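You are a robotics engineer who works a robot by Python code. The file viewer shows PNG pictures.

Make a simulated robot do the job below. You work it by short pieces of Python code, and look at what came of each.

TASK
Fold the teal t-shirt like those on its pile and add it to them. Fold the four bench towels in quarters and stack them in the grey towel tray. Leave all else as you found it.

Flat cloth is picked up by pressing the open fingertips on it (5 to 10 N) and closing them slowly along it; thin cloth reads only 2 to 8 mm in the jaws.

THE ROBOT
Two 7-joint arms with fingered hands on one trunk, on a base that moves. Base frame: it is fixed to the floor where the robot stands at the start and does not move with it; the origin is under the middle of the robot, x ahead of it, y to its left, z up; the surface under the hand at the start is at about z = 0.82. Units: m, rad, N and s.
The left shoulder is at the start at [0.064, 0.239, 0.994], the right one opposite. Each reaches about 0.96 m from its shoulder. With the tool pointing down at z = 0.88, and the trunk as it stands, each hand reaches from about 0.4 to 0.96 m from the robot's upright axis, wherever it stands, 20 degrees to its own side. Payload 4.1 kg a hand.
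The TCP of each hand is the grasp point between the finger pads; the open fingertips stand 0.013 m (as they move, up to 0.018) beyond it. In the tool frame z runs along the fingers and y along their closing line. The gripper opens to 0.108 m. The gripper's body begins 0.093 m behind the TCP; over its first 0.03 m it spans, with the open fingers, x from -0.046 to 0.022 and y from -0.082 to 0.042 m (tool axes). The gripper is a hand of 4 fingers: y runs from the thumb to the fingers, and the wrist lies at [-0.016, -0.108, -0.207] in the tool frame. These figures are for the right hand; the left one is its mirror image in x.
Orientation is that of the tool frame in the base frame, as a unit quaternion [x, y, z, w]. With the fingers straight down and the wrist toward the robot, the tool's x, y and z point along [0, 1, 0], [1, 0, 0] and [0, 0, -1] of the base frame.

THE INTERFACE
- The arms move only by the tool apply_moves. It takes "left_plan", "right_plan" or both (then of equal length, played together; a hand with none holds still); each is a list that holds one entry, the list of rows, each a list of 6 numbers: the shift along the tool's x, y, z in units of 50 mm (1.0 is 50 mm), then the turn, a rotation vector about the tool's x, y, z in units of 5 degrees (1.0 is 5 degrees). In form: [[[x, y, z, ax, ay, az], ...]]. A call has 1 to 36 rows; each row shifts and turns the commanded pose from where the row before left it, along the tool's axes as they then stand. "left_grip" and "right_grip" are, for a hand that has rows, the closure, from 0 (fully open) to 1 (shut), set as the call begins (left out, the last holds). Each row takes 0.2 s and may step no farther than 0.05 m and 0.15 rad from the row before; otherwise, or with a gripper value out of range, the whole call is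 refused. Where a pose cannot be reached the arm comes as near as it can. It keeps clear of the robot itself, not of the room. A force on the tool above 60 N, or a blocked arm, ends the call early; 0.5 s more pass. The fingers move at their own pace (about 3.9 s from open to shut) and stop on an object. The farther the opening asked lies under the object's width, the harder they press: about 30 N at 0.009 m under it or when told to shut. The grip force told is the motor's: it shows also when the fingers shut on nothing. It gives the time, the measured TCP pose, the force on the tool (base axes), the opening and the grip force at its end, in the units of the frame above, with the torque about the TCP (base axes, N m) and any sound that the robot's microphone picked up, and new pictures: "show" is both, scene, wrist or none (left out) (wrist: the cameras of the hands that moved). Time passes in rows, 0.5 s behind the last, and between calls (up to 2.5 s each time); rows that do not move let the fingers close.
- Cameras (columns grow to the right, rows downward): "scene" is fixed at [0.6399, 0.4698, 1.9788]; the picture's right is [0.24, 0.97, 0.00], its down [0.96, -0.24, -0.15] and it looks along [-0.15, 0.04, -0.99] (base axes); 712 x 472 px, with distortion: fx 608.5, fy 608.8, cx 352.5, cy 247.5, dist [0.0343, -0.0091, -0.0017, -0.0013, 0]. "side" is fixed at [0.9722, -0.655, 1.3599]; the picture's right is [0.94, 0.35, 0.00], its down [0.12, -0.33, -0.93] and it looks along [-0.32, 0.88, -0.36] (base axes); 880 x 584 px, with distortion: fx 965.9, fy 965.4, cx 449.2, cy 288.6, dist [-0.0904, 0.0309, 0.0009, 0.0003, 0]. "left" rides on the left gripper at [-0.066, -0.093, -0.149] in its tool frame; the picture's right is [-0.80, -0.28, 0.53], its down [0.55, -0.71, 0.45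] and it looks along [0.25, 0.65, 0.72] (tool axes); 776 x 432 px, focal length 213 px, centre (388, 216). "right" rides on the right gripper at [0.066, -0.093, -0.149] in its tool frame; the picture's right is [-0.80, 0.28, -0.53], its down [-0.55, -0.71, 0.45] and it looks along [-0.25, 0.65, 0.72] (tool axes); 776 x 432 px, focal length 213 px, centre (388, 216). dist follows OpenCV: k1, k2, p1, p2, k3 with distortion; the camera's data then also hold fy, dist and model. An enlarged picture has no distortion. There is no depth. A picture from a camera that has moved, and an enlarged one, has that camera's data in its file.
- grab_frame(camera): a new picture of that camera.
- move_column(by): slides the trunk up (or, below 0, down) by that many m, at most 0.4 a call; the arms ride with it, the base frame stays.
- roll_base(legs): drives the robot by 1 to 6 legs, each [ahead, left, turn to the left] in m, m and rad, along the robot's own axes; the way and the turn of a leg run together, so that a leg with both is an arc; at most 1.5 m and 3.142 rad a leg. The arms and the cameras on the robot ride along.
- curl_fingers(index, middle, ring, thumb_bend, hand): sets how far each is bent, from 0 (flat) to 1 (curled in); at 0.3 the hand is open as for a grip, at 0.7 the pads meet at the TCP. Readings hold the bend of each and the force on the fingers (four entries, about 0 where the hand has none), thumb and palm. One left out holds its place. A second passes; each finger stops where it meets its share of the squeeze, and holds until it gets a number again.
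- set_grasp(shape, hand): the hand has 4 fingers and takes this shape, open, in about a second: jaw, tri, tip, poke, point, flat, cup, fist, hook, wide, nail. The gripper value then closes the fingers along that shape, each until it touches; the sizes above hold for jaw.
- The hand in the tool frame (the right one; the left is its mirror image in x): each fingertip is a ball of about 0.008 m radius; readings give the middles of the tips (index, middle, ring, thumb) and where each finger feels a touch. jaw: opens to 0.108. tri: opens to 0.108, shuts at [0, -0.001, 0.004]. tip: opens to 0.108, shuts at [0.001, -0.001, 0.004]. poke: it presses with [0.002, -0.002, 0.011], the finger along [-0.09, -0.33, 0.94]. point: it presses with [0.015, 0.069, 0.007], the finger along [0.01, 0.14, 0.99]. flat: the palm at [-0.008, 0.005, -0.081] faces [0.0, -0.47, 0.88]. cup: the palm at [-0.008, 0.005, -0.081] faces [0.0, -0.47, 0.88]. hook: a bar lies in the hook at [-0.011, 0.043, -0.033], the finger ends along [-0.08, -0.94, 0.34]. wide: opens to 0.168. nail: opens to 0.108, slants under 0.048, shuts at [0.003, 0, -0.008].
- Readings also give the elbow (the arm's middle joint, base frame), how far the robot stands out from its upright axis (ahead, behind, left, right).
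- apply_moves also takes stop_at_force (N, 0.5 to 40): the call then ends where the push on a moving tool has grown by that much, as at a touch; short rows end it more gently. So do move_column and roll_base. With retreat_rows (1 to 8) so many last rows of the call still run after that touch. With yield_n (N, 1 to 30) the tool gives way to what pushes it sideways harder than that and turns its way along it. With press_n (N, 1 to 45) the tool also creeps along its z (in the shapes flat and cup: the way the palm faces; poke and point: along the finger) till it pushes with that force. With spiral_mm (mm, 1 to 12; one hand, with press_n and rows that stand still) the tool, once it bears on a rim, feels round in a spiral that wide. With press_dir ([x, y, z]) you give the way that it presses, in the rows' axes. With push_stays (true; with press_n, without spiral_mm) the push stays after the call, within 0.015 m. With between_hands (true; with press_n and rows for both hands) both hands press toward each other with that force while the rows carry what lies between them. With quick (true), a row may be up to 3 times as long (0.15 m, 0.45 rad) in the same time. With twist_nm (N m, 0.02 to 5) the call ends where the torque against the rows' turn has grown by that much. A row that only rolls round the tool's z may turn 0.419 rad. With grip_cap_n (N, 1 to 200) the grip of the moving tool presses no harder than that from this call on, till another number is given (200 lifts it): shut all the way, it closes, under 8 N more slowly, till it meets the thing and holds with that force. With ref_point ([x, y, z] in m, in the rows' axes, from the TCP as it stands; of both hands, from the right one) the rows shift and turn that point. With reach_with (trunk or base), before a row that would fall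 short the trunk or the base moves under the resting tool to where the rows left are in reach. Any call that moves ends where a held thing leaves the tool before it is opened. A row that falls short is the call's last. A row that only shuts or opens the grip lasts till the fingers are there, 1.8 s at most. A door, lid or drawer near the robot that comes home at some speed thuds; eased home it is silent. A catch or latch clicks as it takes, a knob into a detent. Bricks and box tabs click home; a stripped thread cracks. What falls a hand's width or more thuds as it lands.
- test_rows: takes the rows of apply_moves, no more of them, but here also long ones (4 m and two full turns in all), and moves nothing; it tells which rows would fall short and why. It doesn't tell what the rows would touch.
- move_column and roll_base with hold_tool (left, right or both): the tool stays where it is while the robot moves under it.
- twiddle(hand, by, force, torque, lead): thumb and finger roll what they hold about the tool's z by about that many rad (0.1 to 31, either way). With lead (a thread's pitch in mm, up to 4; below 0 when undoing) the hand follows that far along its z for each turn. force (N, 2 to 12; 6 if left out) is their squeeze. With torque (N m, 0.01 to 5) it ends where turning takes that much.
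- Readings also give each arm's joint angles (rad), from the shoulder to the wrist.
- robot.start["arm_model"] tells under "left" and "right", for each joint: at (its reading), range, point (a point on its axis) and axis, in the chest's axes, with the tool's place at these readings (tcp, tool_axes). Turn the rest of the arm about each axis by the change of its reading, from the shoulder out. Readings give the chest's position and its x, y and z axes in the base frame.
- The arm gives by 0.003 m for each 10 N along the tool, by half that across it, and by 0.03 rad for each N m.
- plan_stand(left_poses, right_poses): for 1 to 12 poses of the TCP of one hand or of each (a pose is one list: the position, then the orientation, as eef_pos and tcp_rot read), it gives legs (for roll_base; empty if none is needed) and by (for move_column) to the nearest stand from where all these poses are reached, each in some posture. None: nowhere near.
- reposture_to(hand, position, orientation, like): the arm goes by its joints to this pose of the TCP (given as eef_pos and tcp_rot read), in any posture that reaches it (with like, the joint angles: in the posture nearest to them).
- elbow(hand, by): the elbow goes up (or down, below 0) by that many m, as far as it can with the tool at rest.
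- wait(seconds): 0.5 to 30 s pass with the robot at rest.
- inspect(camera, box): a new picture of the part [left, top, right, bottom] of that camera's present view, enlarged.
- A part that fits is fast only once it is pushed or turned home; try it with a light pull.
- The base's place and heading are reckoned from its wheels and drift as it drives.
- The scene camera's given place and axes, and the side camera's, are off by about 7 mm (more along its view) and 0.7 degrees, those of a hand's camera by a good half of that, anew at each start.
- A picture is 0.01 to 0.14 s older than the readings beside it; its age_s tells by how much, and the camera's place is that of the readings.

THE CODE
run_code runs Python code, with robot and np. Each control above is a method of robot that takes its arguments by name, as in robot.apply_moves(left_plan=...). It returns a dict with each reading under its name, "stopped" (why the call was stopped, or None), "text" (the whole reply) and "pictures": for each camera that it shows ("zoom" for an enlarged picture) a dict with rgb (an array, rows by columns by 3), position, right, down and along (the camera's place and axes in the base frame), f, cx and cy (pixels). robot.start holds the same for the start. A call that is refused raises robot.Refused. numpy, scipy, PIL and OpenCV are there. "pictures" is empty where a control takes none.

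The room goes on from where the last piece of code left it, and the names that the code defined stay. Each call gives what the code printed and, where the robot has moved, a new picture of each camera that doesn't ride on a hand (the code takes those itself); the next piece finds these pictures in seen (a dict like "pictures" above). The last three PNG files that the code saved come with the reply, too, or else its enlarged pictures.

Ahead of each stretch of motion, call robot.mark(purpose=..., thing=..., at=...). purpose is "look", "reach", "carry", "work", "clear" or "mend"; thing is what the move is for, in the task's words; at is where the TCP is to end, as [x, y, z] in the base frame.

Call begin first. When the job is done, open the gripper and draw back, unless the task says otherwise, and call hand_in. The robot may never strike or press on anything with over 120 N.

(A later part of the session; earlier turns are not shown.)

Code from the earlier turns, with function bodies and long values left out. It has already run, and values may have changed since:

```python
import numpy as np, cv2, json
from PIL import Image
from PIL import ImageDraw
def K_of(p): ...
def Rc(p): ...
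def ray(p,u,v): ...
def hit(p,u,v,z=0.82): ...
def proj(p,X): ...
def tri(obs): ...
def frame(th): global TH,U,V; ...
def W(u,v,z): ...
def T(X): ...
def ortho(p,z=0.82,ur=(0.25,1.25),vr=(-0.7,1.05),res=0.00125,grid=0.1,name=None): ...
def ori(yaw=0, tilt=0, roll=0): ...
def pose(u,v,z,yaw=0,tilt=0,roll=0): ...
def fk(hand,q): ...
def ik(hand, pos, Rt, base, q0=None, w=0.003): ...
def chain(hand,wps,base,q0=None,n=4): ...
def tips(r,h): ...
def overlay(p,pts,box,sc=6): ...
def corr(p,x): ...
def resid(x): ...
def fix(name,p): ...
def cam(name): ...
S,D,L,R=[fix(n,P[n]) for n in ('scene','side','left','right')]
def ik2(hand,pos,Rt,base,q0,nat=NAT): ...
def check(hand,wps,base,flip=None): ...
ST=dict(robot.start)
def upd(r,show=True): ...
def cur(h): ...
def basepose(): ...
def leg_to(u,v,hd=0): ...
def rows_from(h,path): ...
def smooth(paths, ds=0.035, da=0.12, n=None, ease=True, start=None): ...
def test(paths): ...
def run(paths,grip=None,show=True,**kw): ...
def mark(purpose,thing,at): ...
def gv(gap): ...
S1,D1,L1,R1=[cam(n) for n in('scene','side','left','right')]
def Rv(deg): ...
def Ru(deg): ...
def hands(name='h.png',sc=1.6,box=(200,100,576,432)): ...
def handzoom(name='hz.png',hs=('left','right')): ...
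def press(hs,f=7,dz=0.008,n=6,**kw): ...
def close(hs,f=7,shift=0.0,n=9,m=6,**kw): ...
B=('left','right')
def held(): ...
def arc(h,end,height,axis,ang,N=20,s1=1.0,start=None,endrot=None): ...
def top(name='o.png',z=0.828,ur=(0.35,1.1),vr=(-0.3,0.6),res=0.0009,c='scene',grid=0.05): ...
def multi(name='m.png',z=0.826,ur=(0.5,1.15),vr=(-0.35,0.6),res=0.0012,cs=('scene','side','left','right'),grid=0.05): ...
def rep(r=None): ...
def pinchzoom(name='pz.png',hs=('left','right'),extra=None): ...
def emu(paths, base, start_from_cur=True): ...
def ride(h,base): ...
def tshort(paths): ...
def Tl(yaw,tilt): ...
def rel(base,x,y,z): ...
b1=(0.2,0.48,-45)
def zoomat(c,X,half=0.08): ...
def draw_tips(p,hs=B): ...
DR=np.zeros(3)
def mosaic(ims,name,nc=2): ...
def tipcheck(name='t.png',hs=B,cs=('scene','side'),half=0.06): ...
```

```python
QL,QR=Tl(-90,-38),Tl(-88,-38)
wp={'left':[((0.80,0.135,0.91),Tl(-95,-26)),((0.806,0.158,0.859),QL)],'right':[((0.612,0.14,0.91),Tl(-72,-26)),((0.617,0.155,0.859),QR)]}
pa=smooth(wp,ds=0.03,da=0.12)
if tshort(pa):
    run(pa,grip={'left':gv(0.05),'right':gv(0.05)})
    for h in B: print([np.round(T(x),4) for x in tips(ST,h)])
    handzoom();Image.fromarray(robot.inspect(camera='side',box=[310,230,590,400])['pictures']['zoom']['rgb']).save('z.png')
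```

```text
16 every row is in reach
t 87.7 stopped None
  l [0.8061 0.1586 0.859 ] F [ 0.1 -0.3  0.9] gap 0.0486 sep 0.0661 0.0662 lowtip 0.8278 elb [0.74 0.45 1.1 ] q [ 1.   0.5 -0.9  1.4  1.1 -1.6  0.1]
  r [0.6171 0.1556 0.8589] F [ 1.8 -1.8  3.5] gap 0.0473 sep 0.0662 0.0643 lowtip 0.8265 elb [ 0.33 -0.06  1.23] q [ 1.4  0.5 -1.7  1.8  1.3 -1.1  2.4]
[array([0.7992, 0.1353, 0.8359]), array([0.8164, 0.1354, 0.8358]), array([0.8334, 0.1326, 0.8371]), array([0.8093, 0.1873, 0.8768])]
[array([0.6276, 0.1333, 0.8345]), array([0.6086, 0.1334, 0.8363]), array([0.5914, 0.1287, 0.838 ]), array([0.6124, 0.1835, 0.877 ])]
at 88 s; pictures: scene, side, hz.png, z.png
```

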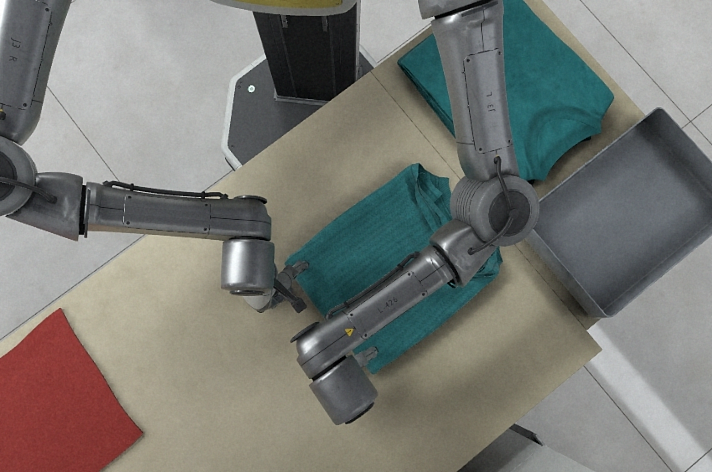

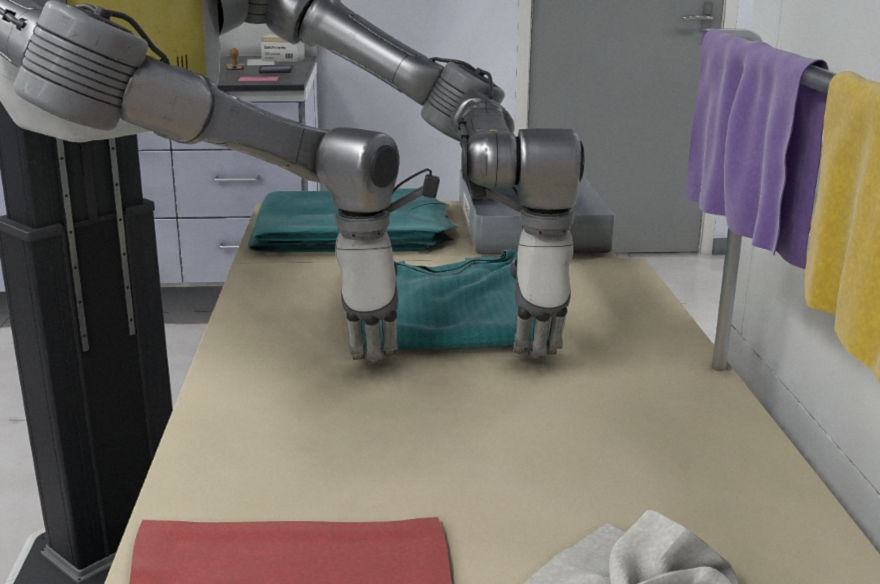

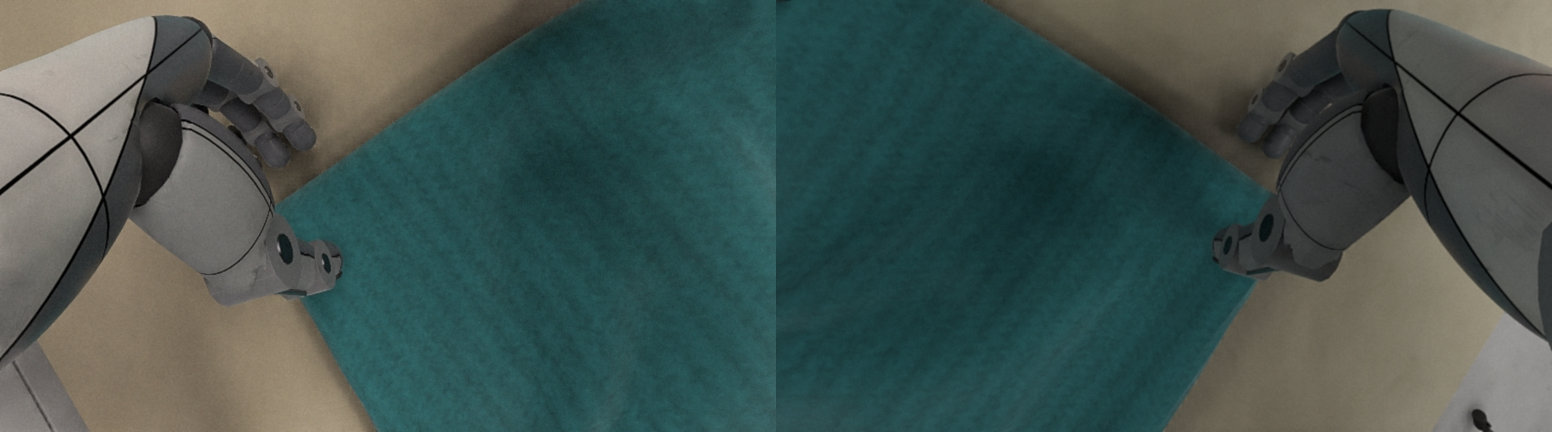

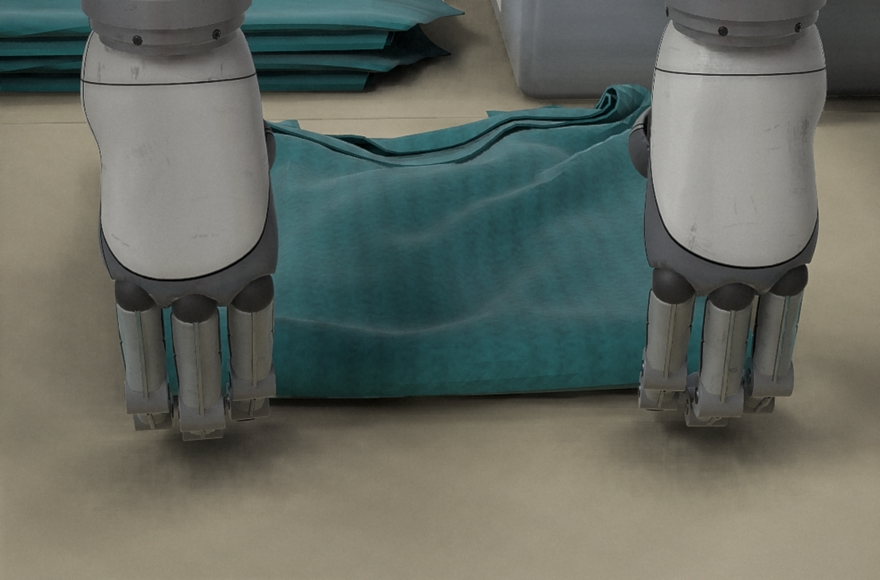

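```python
def downdir(h): return [float(a) for a in cur(h)[1].inv().apply([0,0,-1])]
mark('work','teal t-shirt',(0.806,0.205,0.853))
pa=smooth({'left':[((0.806,0.168,0.8545),QL),((0.806,0.205,0.8545),QL)],'right':[((0.617,0.164,0.8555),QR),((0.617,0.2,0.8555),QR)]},n=9,ease=False)
run(pa,press_n=4,press_dir=downdir('left'))
for h in B: print([np.round(T(x),4) for x in tips(ST,h)])
handzoom();Image.fromarray(robot.inspect(camera='side',box=[310,230,590,400])['pictures']['zoom']['rgb']).save('z.png')
```

```text
t 90.0 stopped None
  l [0.8064 0.2034 0.8518] F [ 0.6 -1.3  4.7] gap 0.0484 sep 0.0658 0.0654 lowtip 0.8208 elb [0.75 0.5  1.09] q [ 0.9  0.6 -0.9  1.5  1.1 -1.6  0.1]
  r [0.6161 0.2    0.8568] F [ 2.5 -1.8  2.7] gap 0.0476 sep 0.0662 0.0643 lowtip 0.8247 elb [ 0.35 -0.04  1.22] q [ 1.4  0.4 -1.7  1.9  1.3 -1.2  2.6]
[array([0.7979, 0.1804, 0.8288]), array([0.8159, 0.1808, 0.8291]), array([0.8331, 0.1776, 0.8302]), array([0.8097, 0.2322, 0.8694])]
[array([0.6266, 0.1774, 0.8327]), array([0.6076, 0.1775, 0.8345]), array([0.5904, 0.1728, 0.8363]), array([0.6114, 0.2281, 0.8745])]
at 90 s; pictures: scene, side, hz.png, z.png
```

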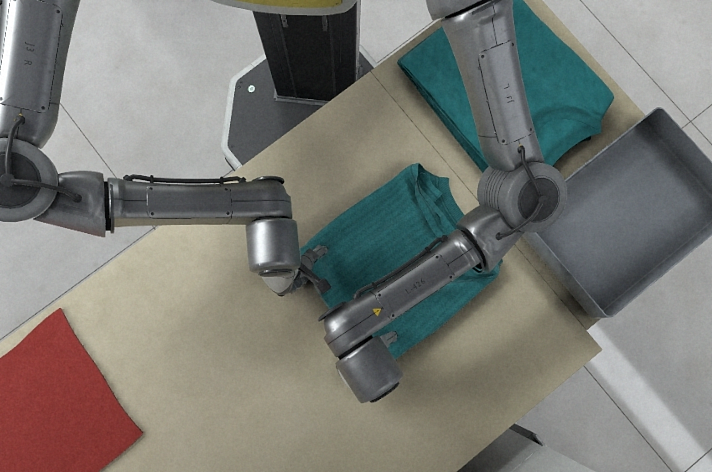

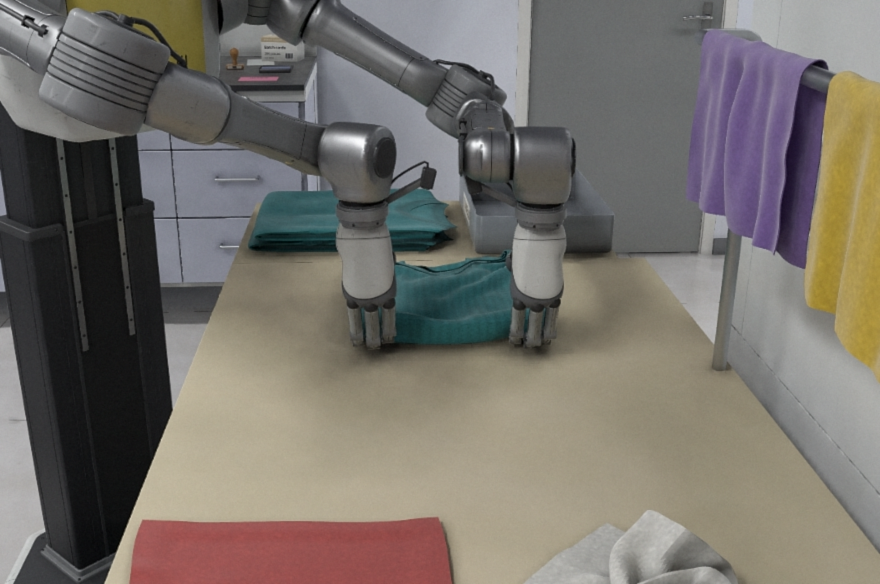

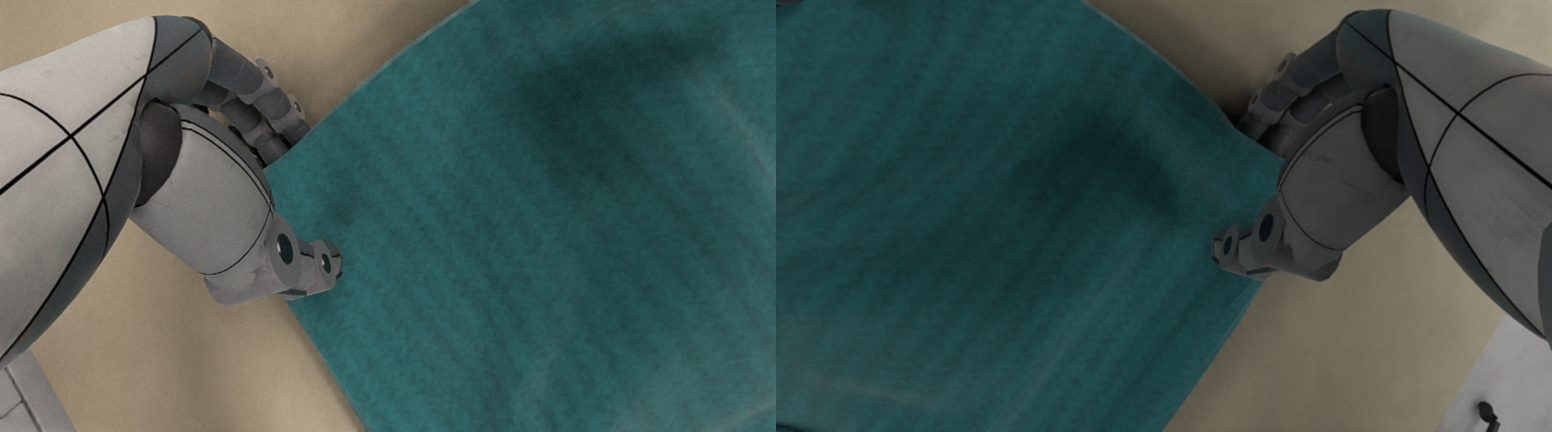

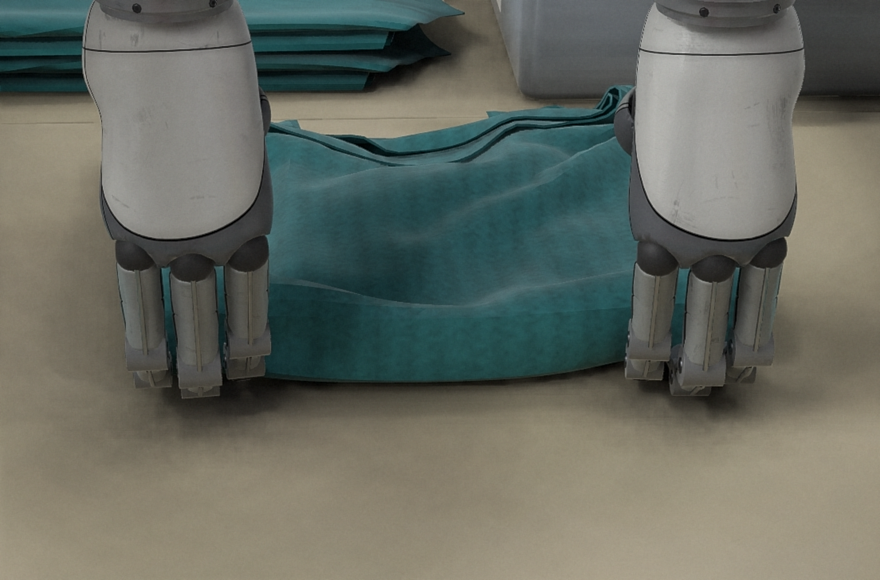

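```python
pl,pr=cur('left')[0],cur('right')[0]
pa=smooth({'left':[(pl+[0,-0.004,-0.0115],QL)],'right':[(pr+[0,-0.003,-0.0155],QR)]},n=9,ease=False)
pa={h:p+[p[-1]]*3 for h,p in pa.items()}
run(pa,grip={'left':1,'right':1})
for h in B: print([np.round(T(x),4) for x in tips(ST,h)])
handzoom();Image.fromarray(robot.inspect(camera='side',box=[310,230,590,400])['pictures']['zoom']['rgb']).save('z.png')
```

```text
t 93.0 stopped None
  l [0.806  0.2012 0.8403] F [0.4 0.7 4.8] gap 0.0 sep 0.0207 0.0224 lowtip 0.8267 elb [0.75 0.5  1.08] q [ 0.9  0.6 -0.9  1.5  1.1 -1.6  0.1]
  r [0.617  0.1971 0.8414] F [ 0.9 -0.1  4.8] gap 0.0 sep 0.0199 0.0204 lowtip 0.8258 elb [ 0.35 -0.04  1.21] q [ 1.4  0.4 -1.7  1.8  1.3 -1.1  2.5]
[array([0.7972, 0.2018, 0.8362]), array([0.8148, 0.2009, 0.8347]), array([0.8333, 0.2004, 0.838 ]), array([0.8067, 0.2184, 0.8487])]
[array([0.6265, 0.1967, 0.8347]), array([0.6068, 0.1958, 0.8338]), array([0.5896, 0.1954, 0.8397]), array([0.6172, 0.2113, 0.8478])]
at 93 s; pictures: scene, side, hz.png, z.png
```

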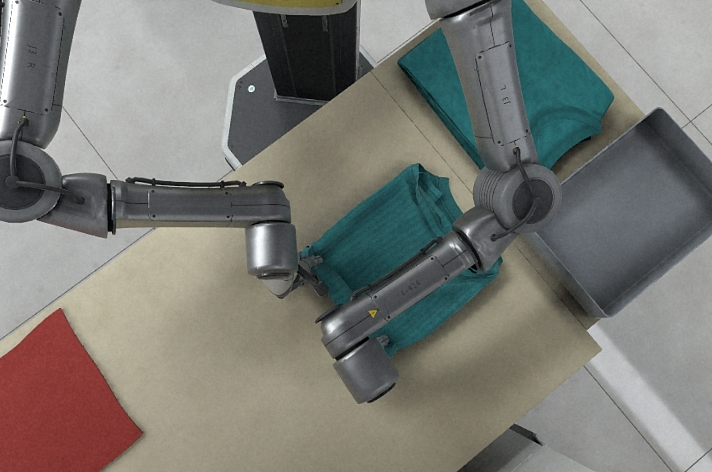

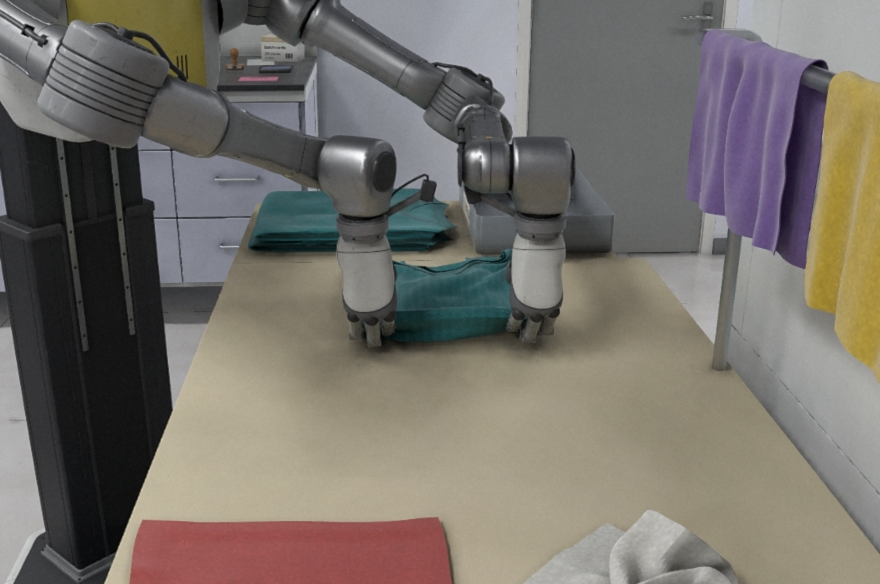

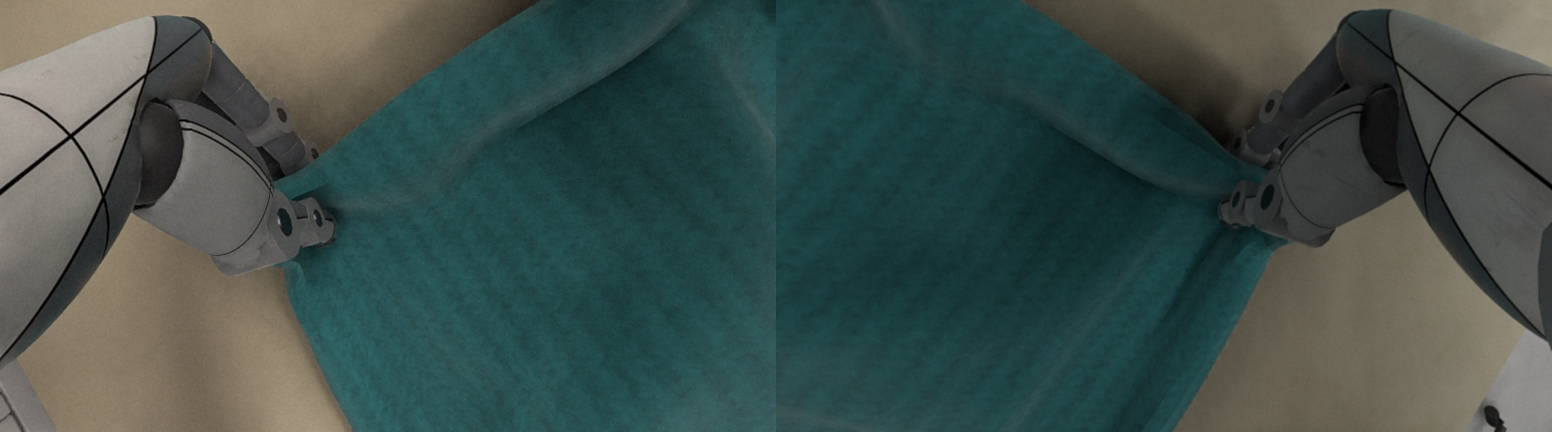

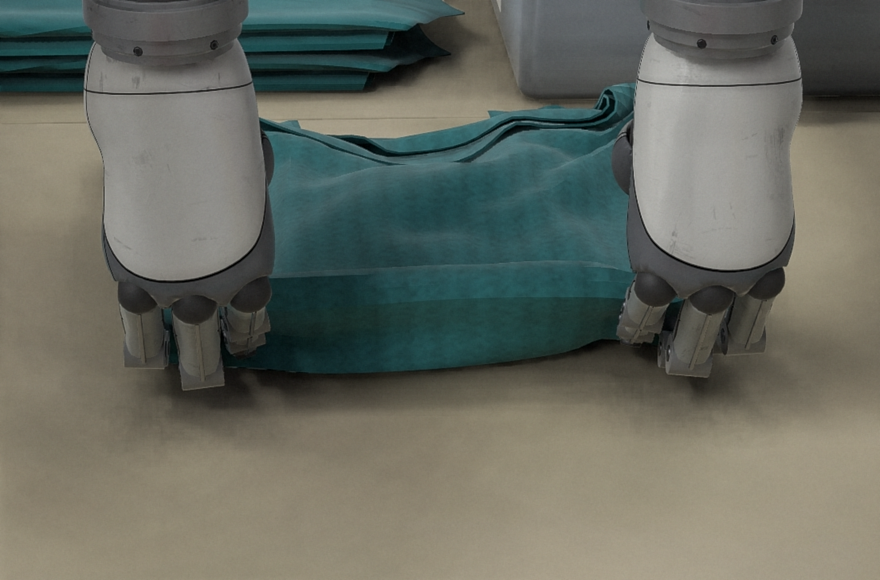

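```python
b1=basepose()[:3];hd=b1[2]
mark('carry','teal t-shirt',(0.42,0.809,0.9))
wp={'left':[((0.808,0.215,0.92),Tl(-90,-30)),((0.812,0.25,1.04),Tl(-90,-12)),((0.822,0.27,1.185),Tl(-90,10))],
    'right':[((0.615,0.212,0.92),Tl(-88,-30)),((0.618,0.247,1.04),Tl(-86,-12)),((0.628,0.258,1.185),Tl(-82,10))]}
pa=smooth(wp,ds=0.026)
if tshort(pa):
    run(pa);hands()
```

```text
16 every row is in reach
t 97.6 stopped None
  l [0.821  0.2685 1.1847] F [-0.9  0.9  1.9] gap 0.0 sep 0.0192 0.0215 lowtip 1.1704 elb [0.78 0.69 1.17] q [ 0.7  1.1 -0.1  2.1  1.5 -1.4  0.1]
  r [0.6289 0.2582 1.1847] F [ 3.  -0.8 -2.4] gap 0.0 sep 0.0189 0.0195 lowtip 1.1703 elb [0.4  0.16 1.52] q [ 2.3  0.2 -1.6  1.9  1.8 -1.7  2.7]
at 98 s; pictures: scene, side, h.png
```

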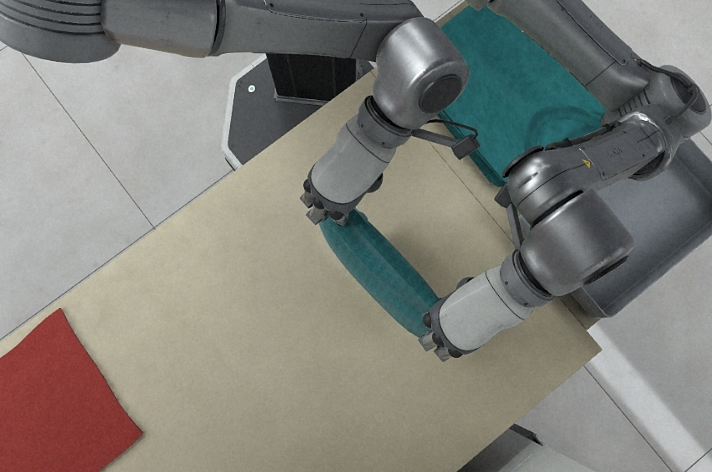

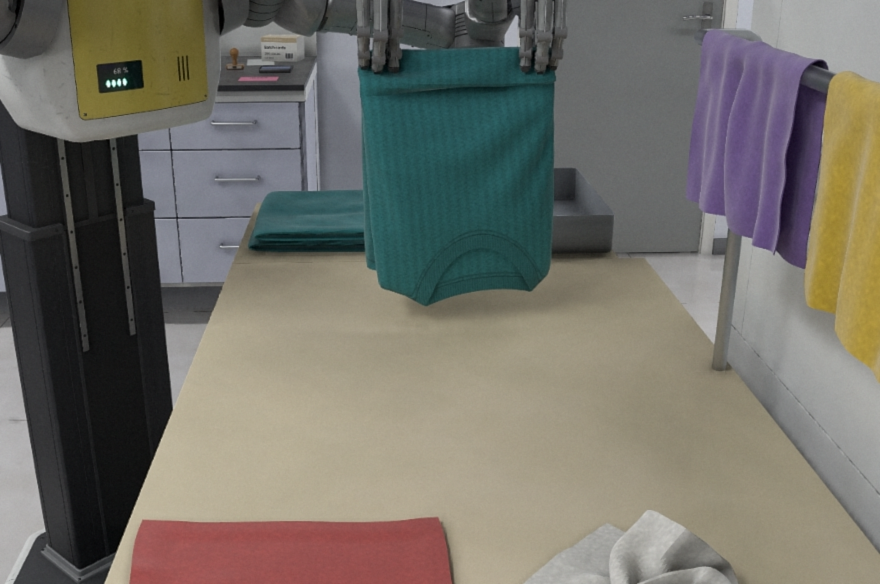

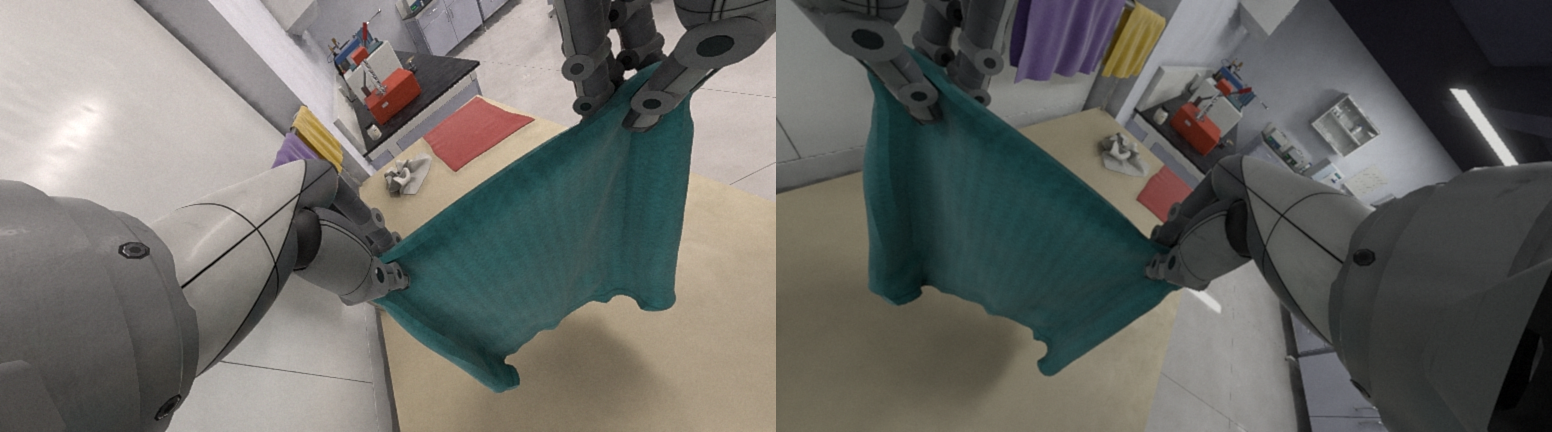

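```python
pD=cam('side')
def hitv(p,u_,v_,v):
    r=ray(p,u_,v_);o=np.array(p['position']);return T(o+r*(v-o@V)/(r@V))
print('collar tips',hitv(pD,425,305,0.25),hitv(pD,531,291,0.27),'fold top',hitv(pD,460,48,0.265))
wp={'left':[(rel(b1,0.665,0.25,1.235),ori(hd-24,20)),(rel(b1,0.70,0.096,1.245),ori(hd-4,25))],'right':[(rel(b1,0.60,0.07,1.235),ori(hd-16,20)),(rel(b1,0.70,-0.096,1.245),ori(hd+4,25))]}
def pairpath(c0,a0,c1,a1,half,t0,t1,n,conv=4,zmid=None):
    out={'left':[],'right':[]};w=np.ones(n);w[0]=.6;w[-1]=.45;w[-2]=.85
    for s in np.cumsum(w)/w.sum():
        c=np.array(c0)*(1-s)+np.array(c1)*s;a=a0*(1-s)+a1*s;t=t0*(1-s)+t1*s;d=np.array([-np.sin(np.radians(a)),np.cos(np.radians(a)),0])
        out['left'].append((c+half*d,ori(a-conv,t)));out['right'].append((c-half*d,ori(a+conv,t)))
    return out
pl,pr=cur('left')[0],cur('right')[0];print(np.linalg.norm(pl-pr))
pa=pairpath((pl+pr)/2,-86.5,rel(b1,0.70,0,1.245),hd,0.096,10,25,13)
if tshort(pa):
    run(pa,show=False)
    b2=(-0.08,0.712,0);print(leg_to(*b2))
    r=upd(robot.roll_base(legs=[leg_to(*b2)]));print(basepose());hands()
```

```text
collar tips [0.682  0.25   0.8519] [0.8337 0.27   0.8632] fold top [0.7258 0.265  1.2027]
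0.19240644479850458
13 every row is in reach
[-0.3568576649938459, 0.12069839884348371, 0.7663696789826278]
t 105.1 stopped None
  l [0.6235 0.8054 1.2446] F [ 0.3 -0.3  1.2] gap 0.0 sep 0.0185 0.0212 lowtip 1.2255 elb [0.35 1.09 1.18] q [ 1.1  0.6 -0.7  2.   0.4 -1.7  1.1]
  r [0.6211 0.6153 1.2464] F [-0.4  1.3 -1.1] gap 0.0 sep 0.0168 0.0196 lowtip 1.2287 elb [0.28 0.3  1.49] q [ 2.1  1.  -2.   2.1  0.7 -1.   1.9]
(np.float64(-0.0818081779821479), np.float64(0.7149662034077144), np.float64(-0.25036416353158913), 1.26)
at 106 s; pictures: scene, side, h.png
```

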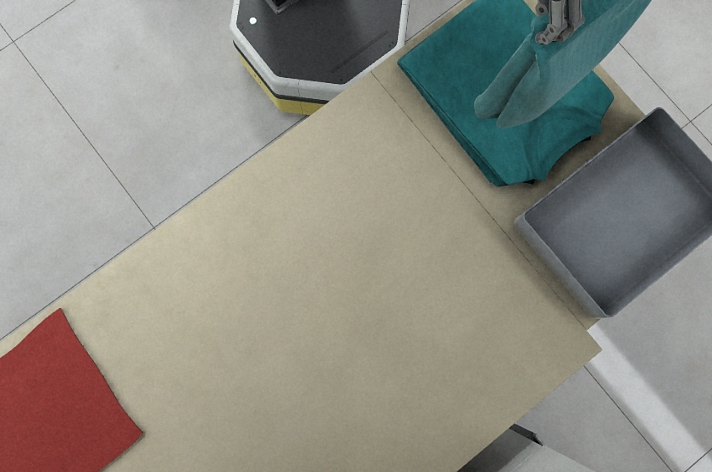

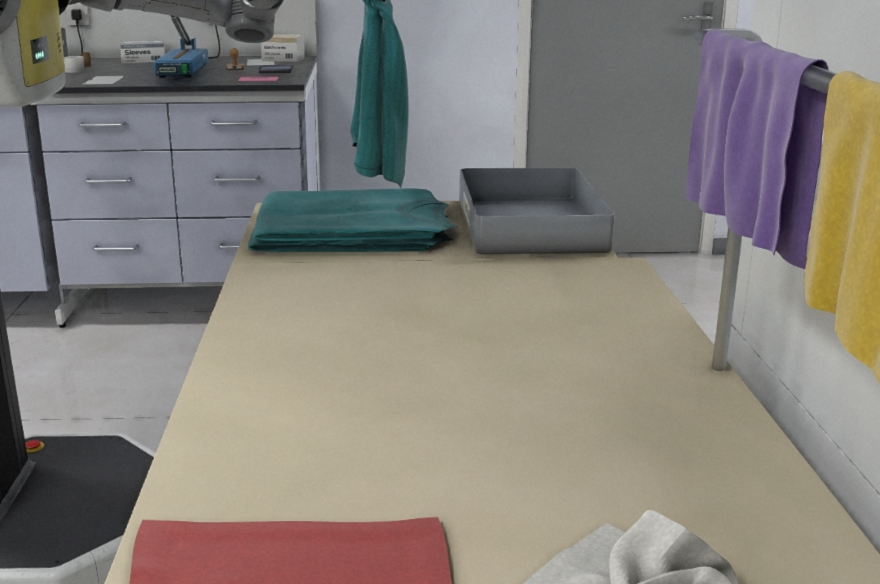

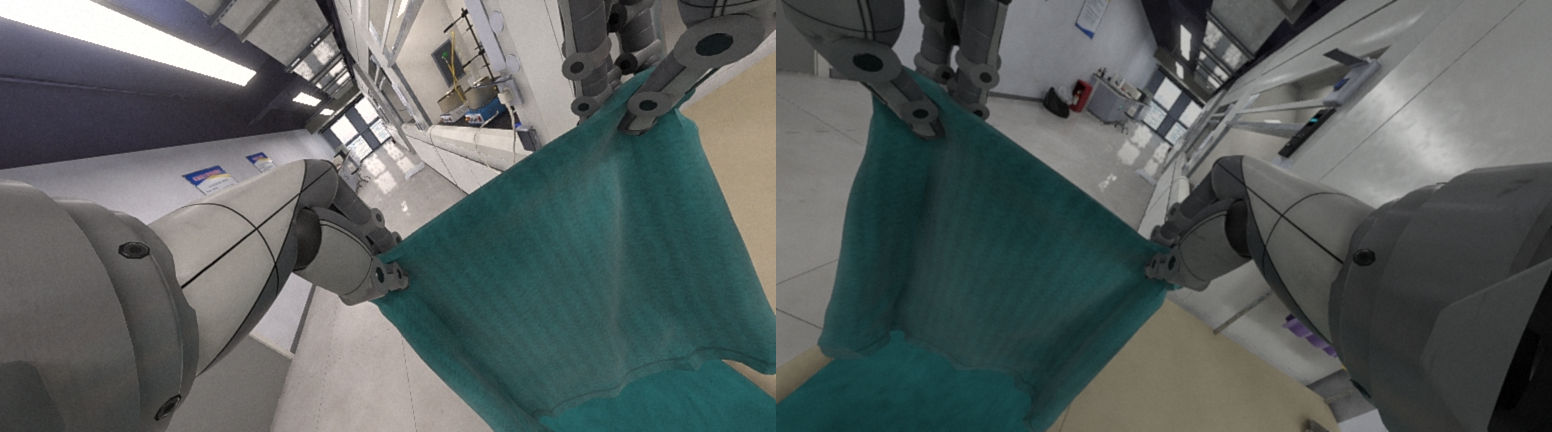

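```python
zs=fix('scene',robot.inspect(camera='scene',box=[440,0,680,160])['pictures']['zoom']);zd=fix('side',robot.inspect(camera='side',box=[250,0,640,260])['pictures']['zoom'])
mosaic([draw_tips(zs),draw_tips(zd)],'t.png')
pD=cam('side');print('collar tip',hitv(pD,401,186,0.66),'hem',hitv(pD,357,173,0.585),hitv(pD,378,177,0.585))
ps=multi(z=0.86,ur=(0.3,1.1),vr=(0.3,1.0),res=0.001,cs=('left','right'))
```

```text
collar tip [0.6584 0.66   0.915 ] hem [0.583  0.585  0.9576] [0.6181 0.585  0.9506]
at 109 s; pictures: t.png, m.png
```

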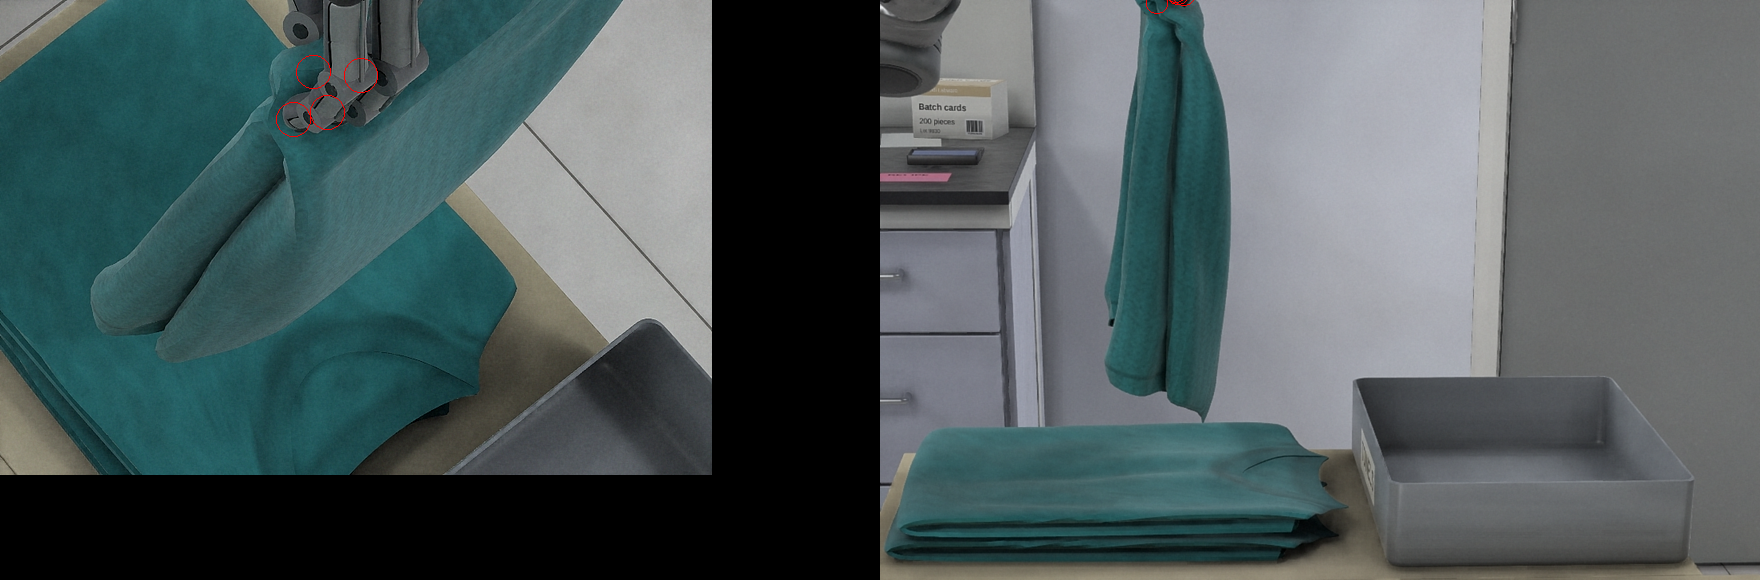

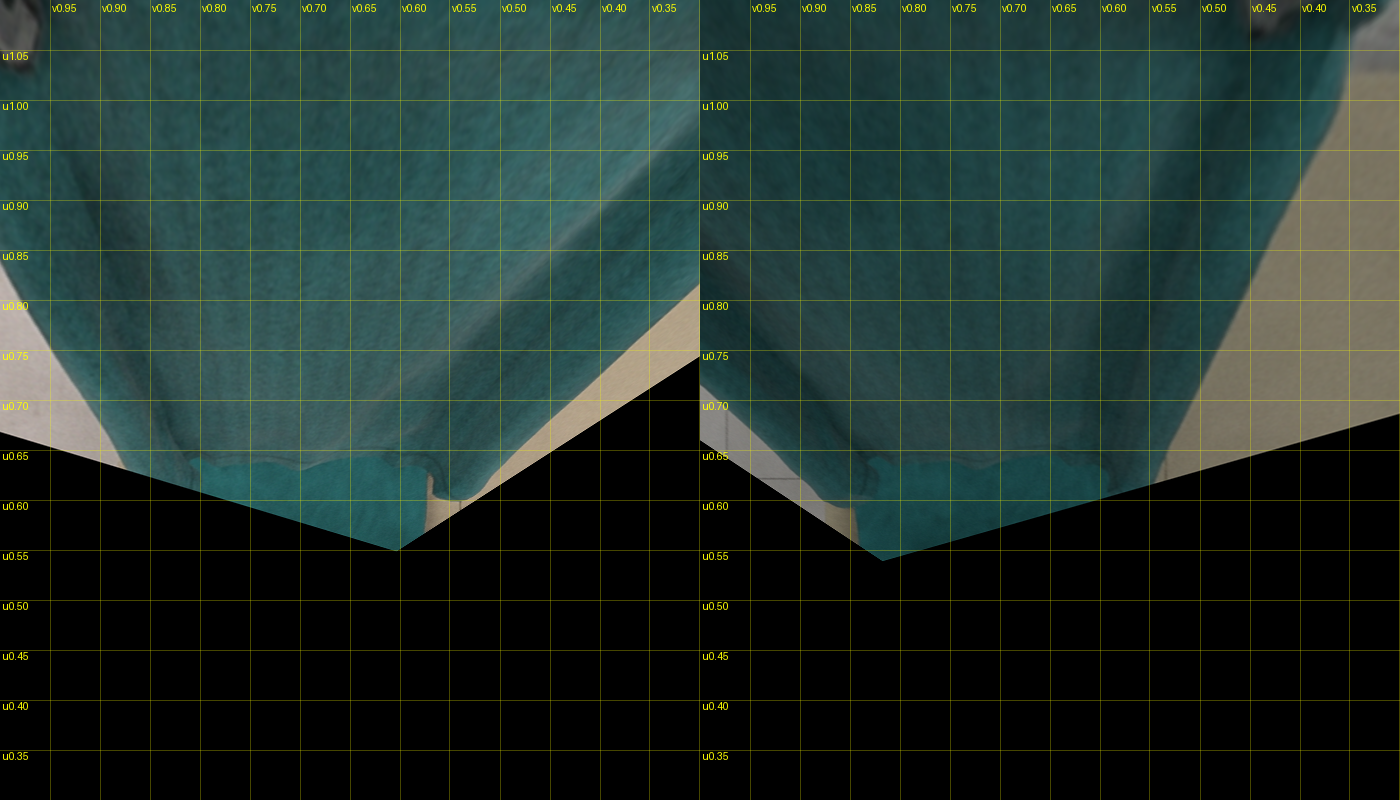

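```python
def pair(pts,vc,half,conv=4,yaw=0):
    return {'left':[((u,vc+half,z),ori(yaw-conv,t)) for u,z,t in pts],'right':[((u,vc-half,z),ori(yaw+conv,t)) for u,z,t in pts]}
pa=smooth(pair([(0.72,1.238,22),(0.74,1.195,20),(0.71,1.145,22),(0.63,1.10,26),(0.55,1.035,30)],0.711,0.096),ds=0.02)
if tshort(pa):
    run(pa)
    mosaic([Image.fromarray(robot.inspect(camera='scene',box=[400,0,680,210])['pictures']['zoom']['rgb']),Image.fromarray(robot.inspect(camera='side',box=[230,80,520,270])['pictures']['zoom']['rgb'])],'z.png');hands()
```

```text
23 every row is in reach
t 114.9 stopped None
  l [0.5501 0.8082 1.0349] F [ 0.4 -1.1  3.5] gap 0.0 sep 0.0185 0.0212 lowtip 1.0148 elb [0.25 1.13 1.02] q [ 0.7  0.6 -0.9  2.2 -0.2 -1.5  1.2]
  r [0.5501 0.6155 1.0349] F [ 2.   1.2 -1. ] gap 0.0 sep 0.0168 0.0196 lowtip 1.0163 elb [0.34 0.29 1.33] q [ 1.6  0.9 -2.1  2.2 -0.  -1.4  2.2]
at 116 s; pictures: scene, side, z.png, h.png
```

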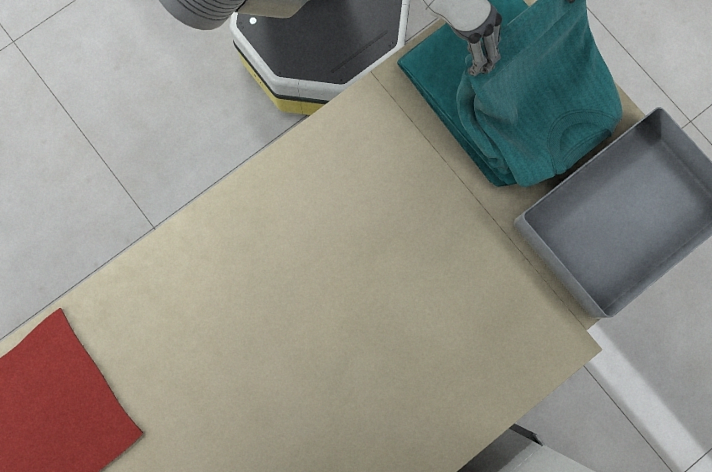

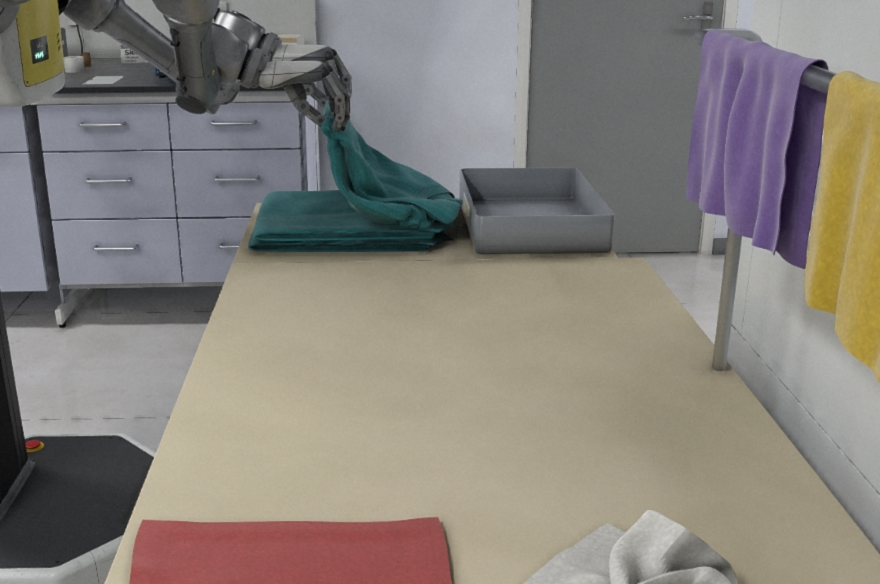

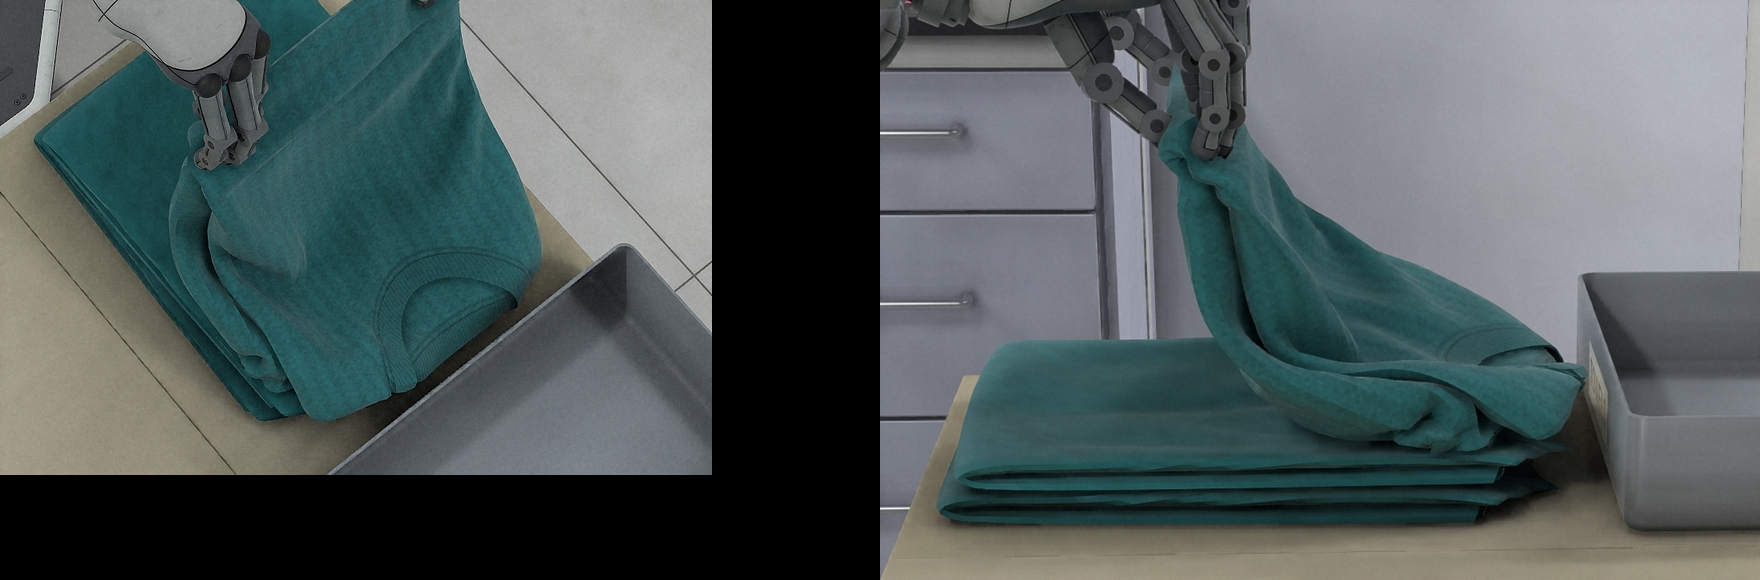

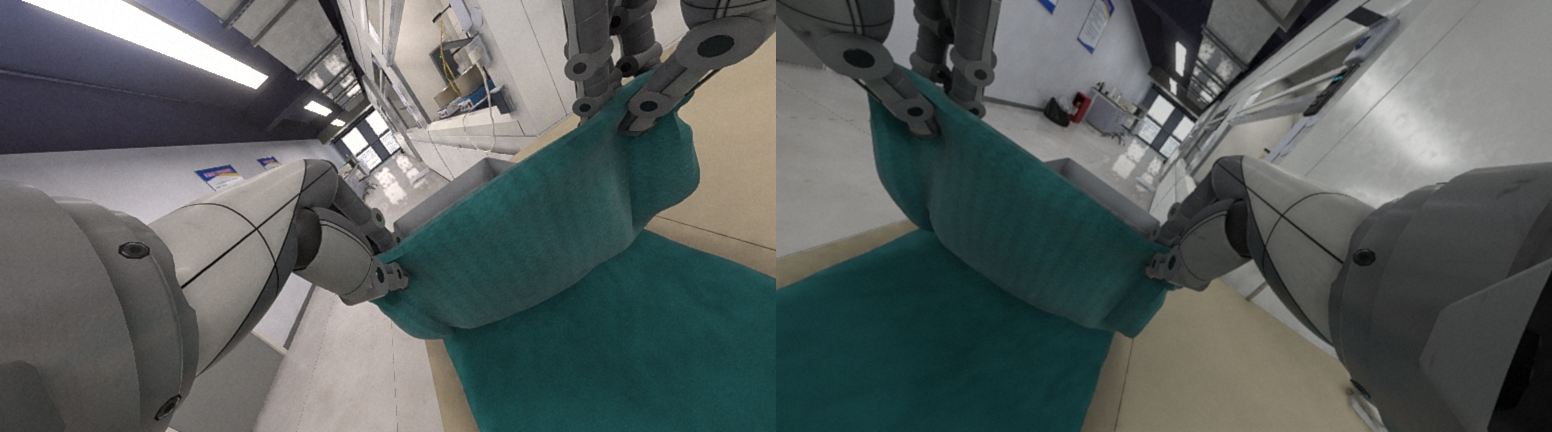

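```python
pa=smooth(pair([(0.478,0.965,35),(0.438,0.912,39),(0.425,0.893,40)],0.711,0.096),ds=0.018)
def pileview():
    mosaic([Image.fromarray(robot.inspect(camera='scene',box=[380,0,660,210])['pictures']['zoom']['rgb']),Image.fromarray(robot.inspect(camera='side',box=[210,110,500,270])['pictures']['zoom']['rgb'])],'z.png')
if tshort(pa):
    run(pa);pileview();hands()
```

```text
13 every row is in reach
t 122.4 stopped None
  l [0.4258 0.8055 0.8935] F [ 1.  -1.2  4.4] gap 0.0 sep 0.0185 0.0212 lowtip 0.8716 elb [0.1  1.15 0.95] q [ 0.3  0.6 -1.2  2.1 -0.9 -1.3  1.5]
  r [0.4246 0.6151 0.8932] F [0.1 0.3 0.6] gap 0.0 sep 0.0188 0.0196 lowtip 0.8731 elb [0.29 0.28 1.1 ] q [ 1.   0.7 -2.   2.2 -0.6 -1.8  2.1]
at 123 s; pictures: scene, side, z.png, h.png
```

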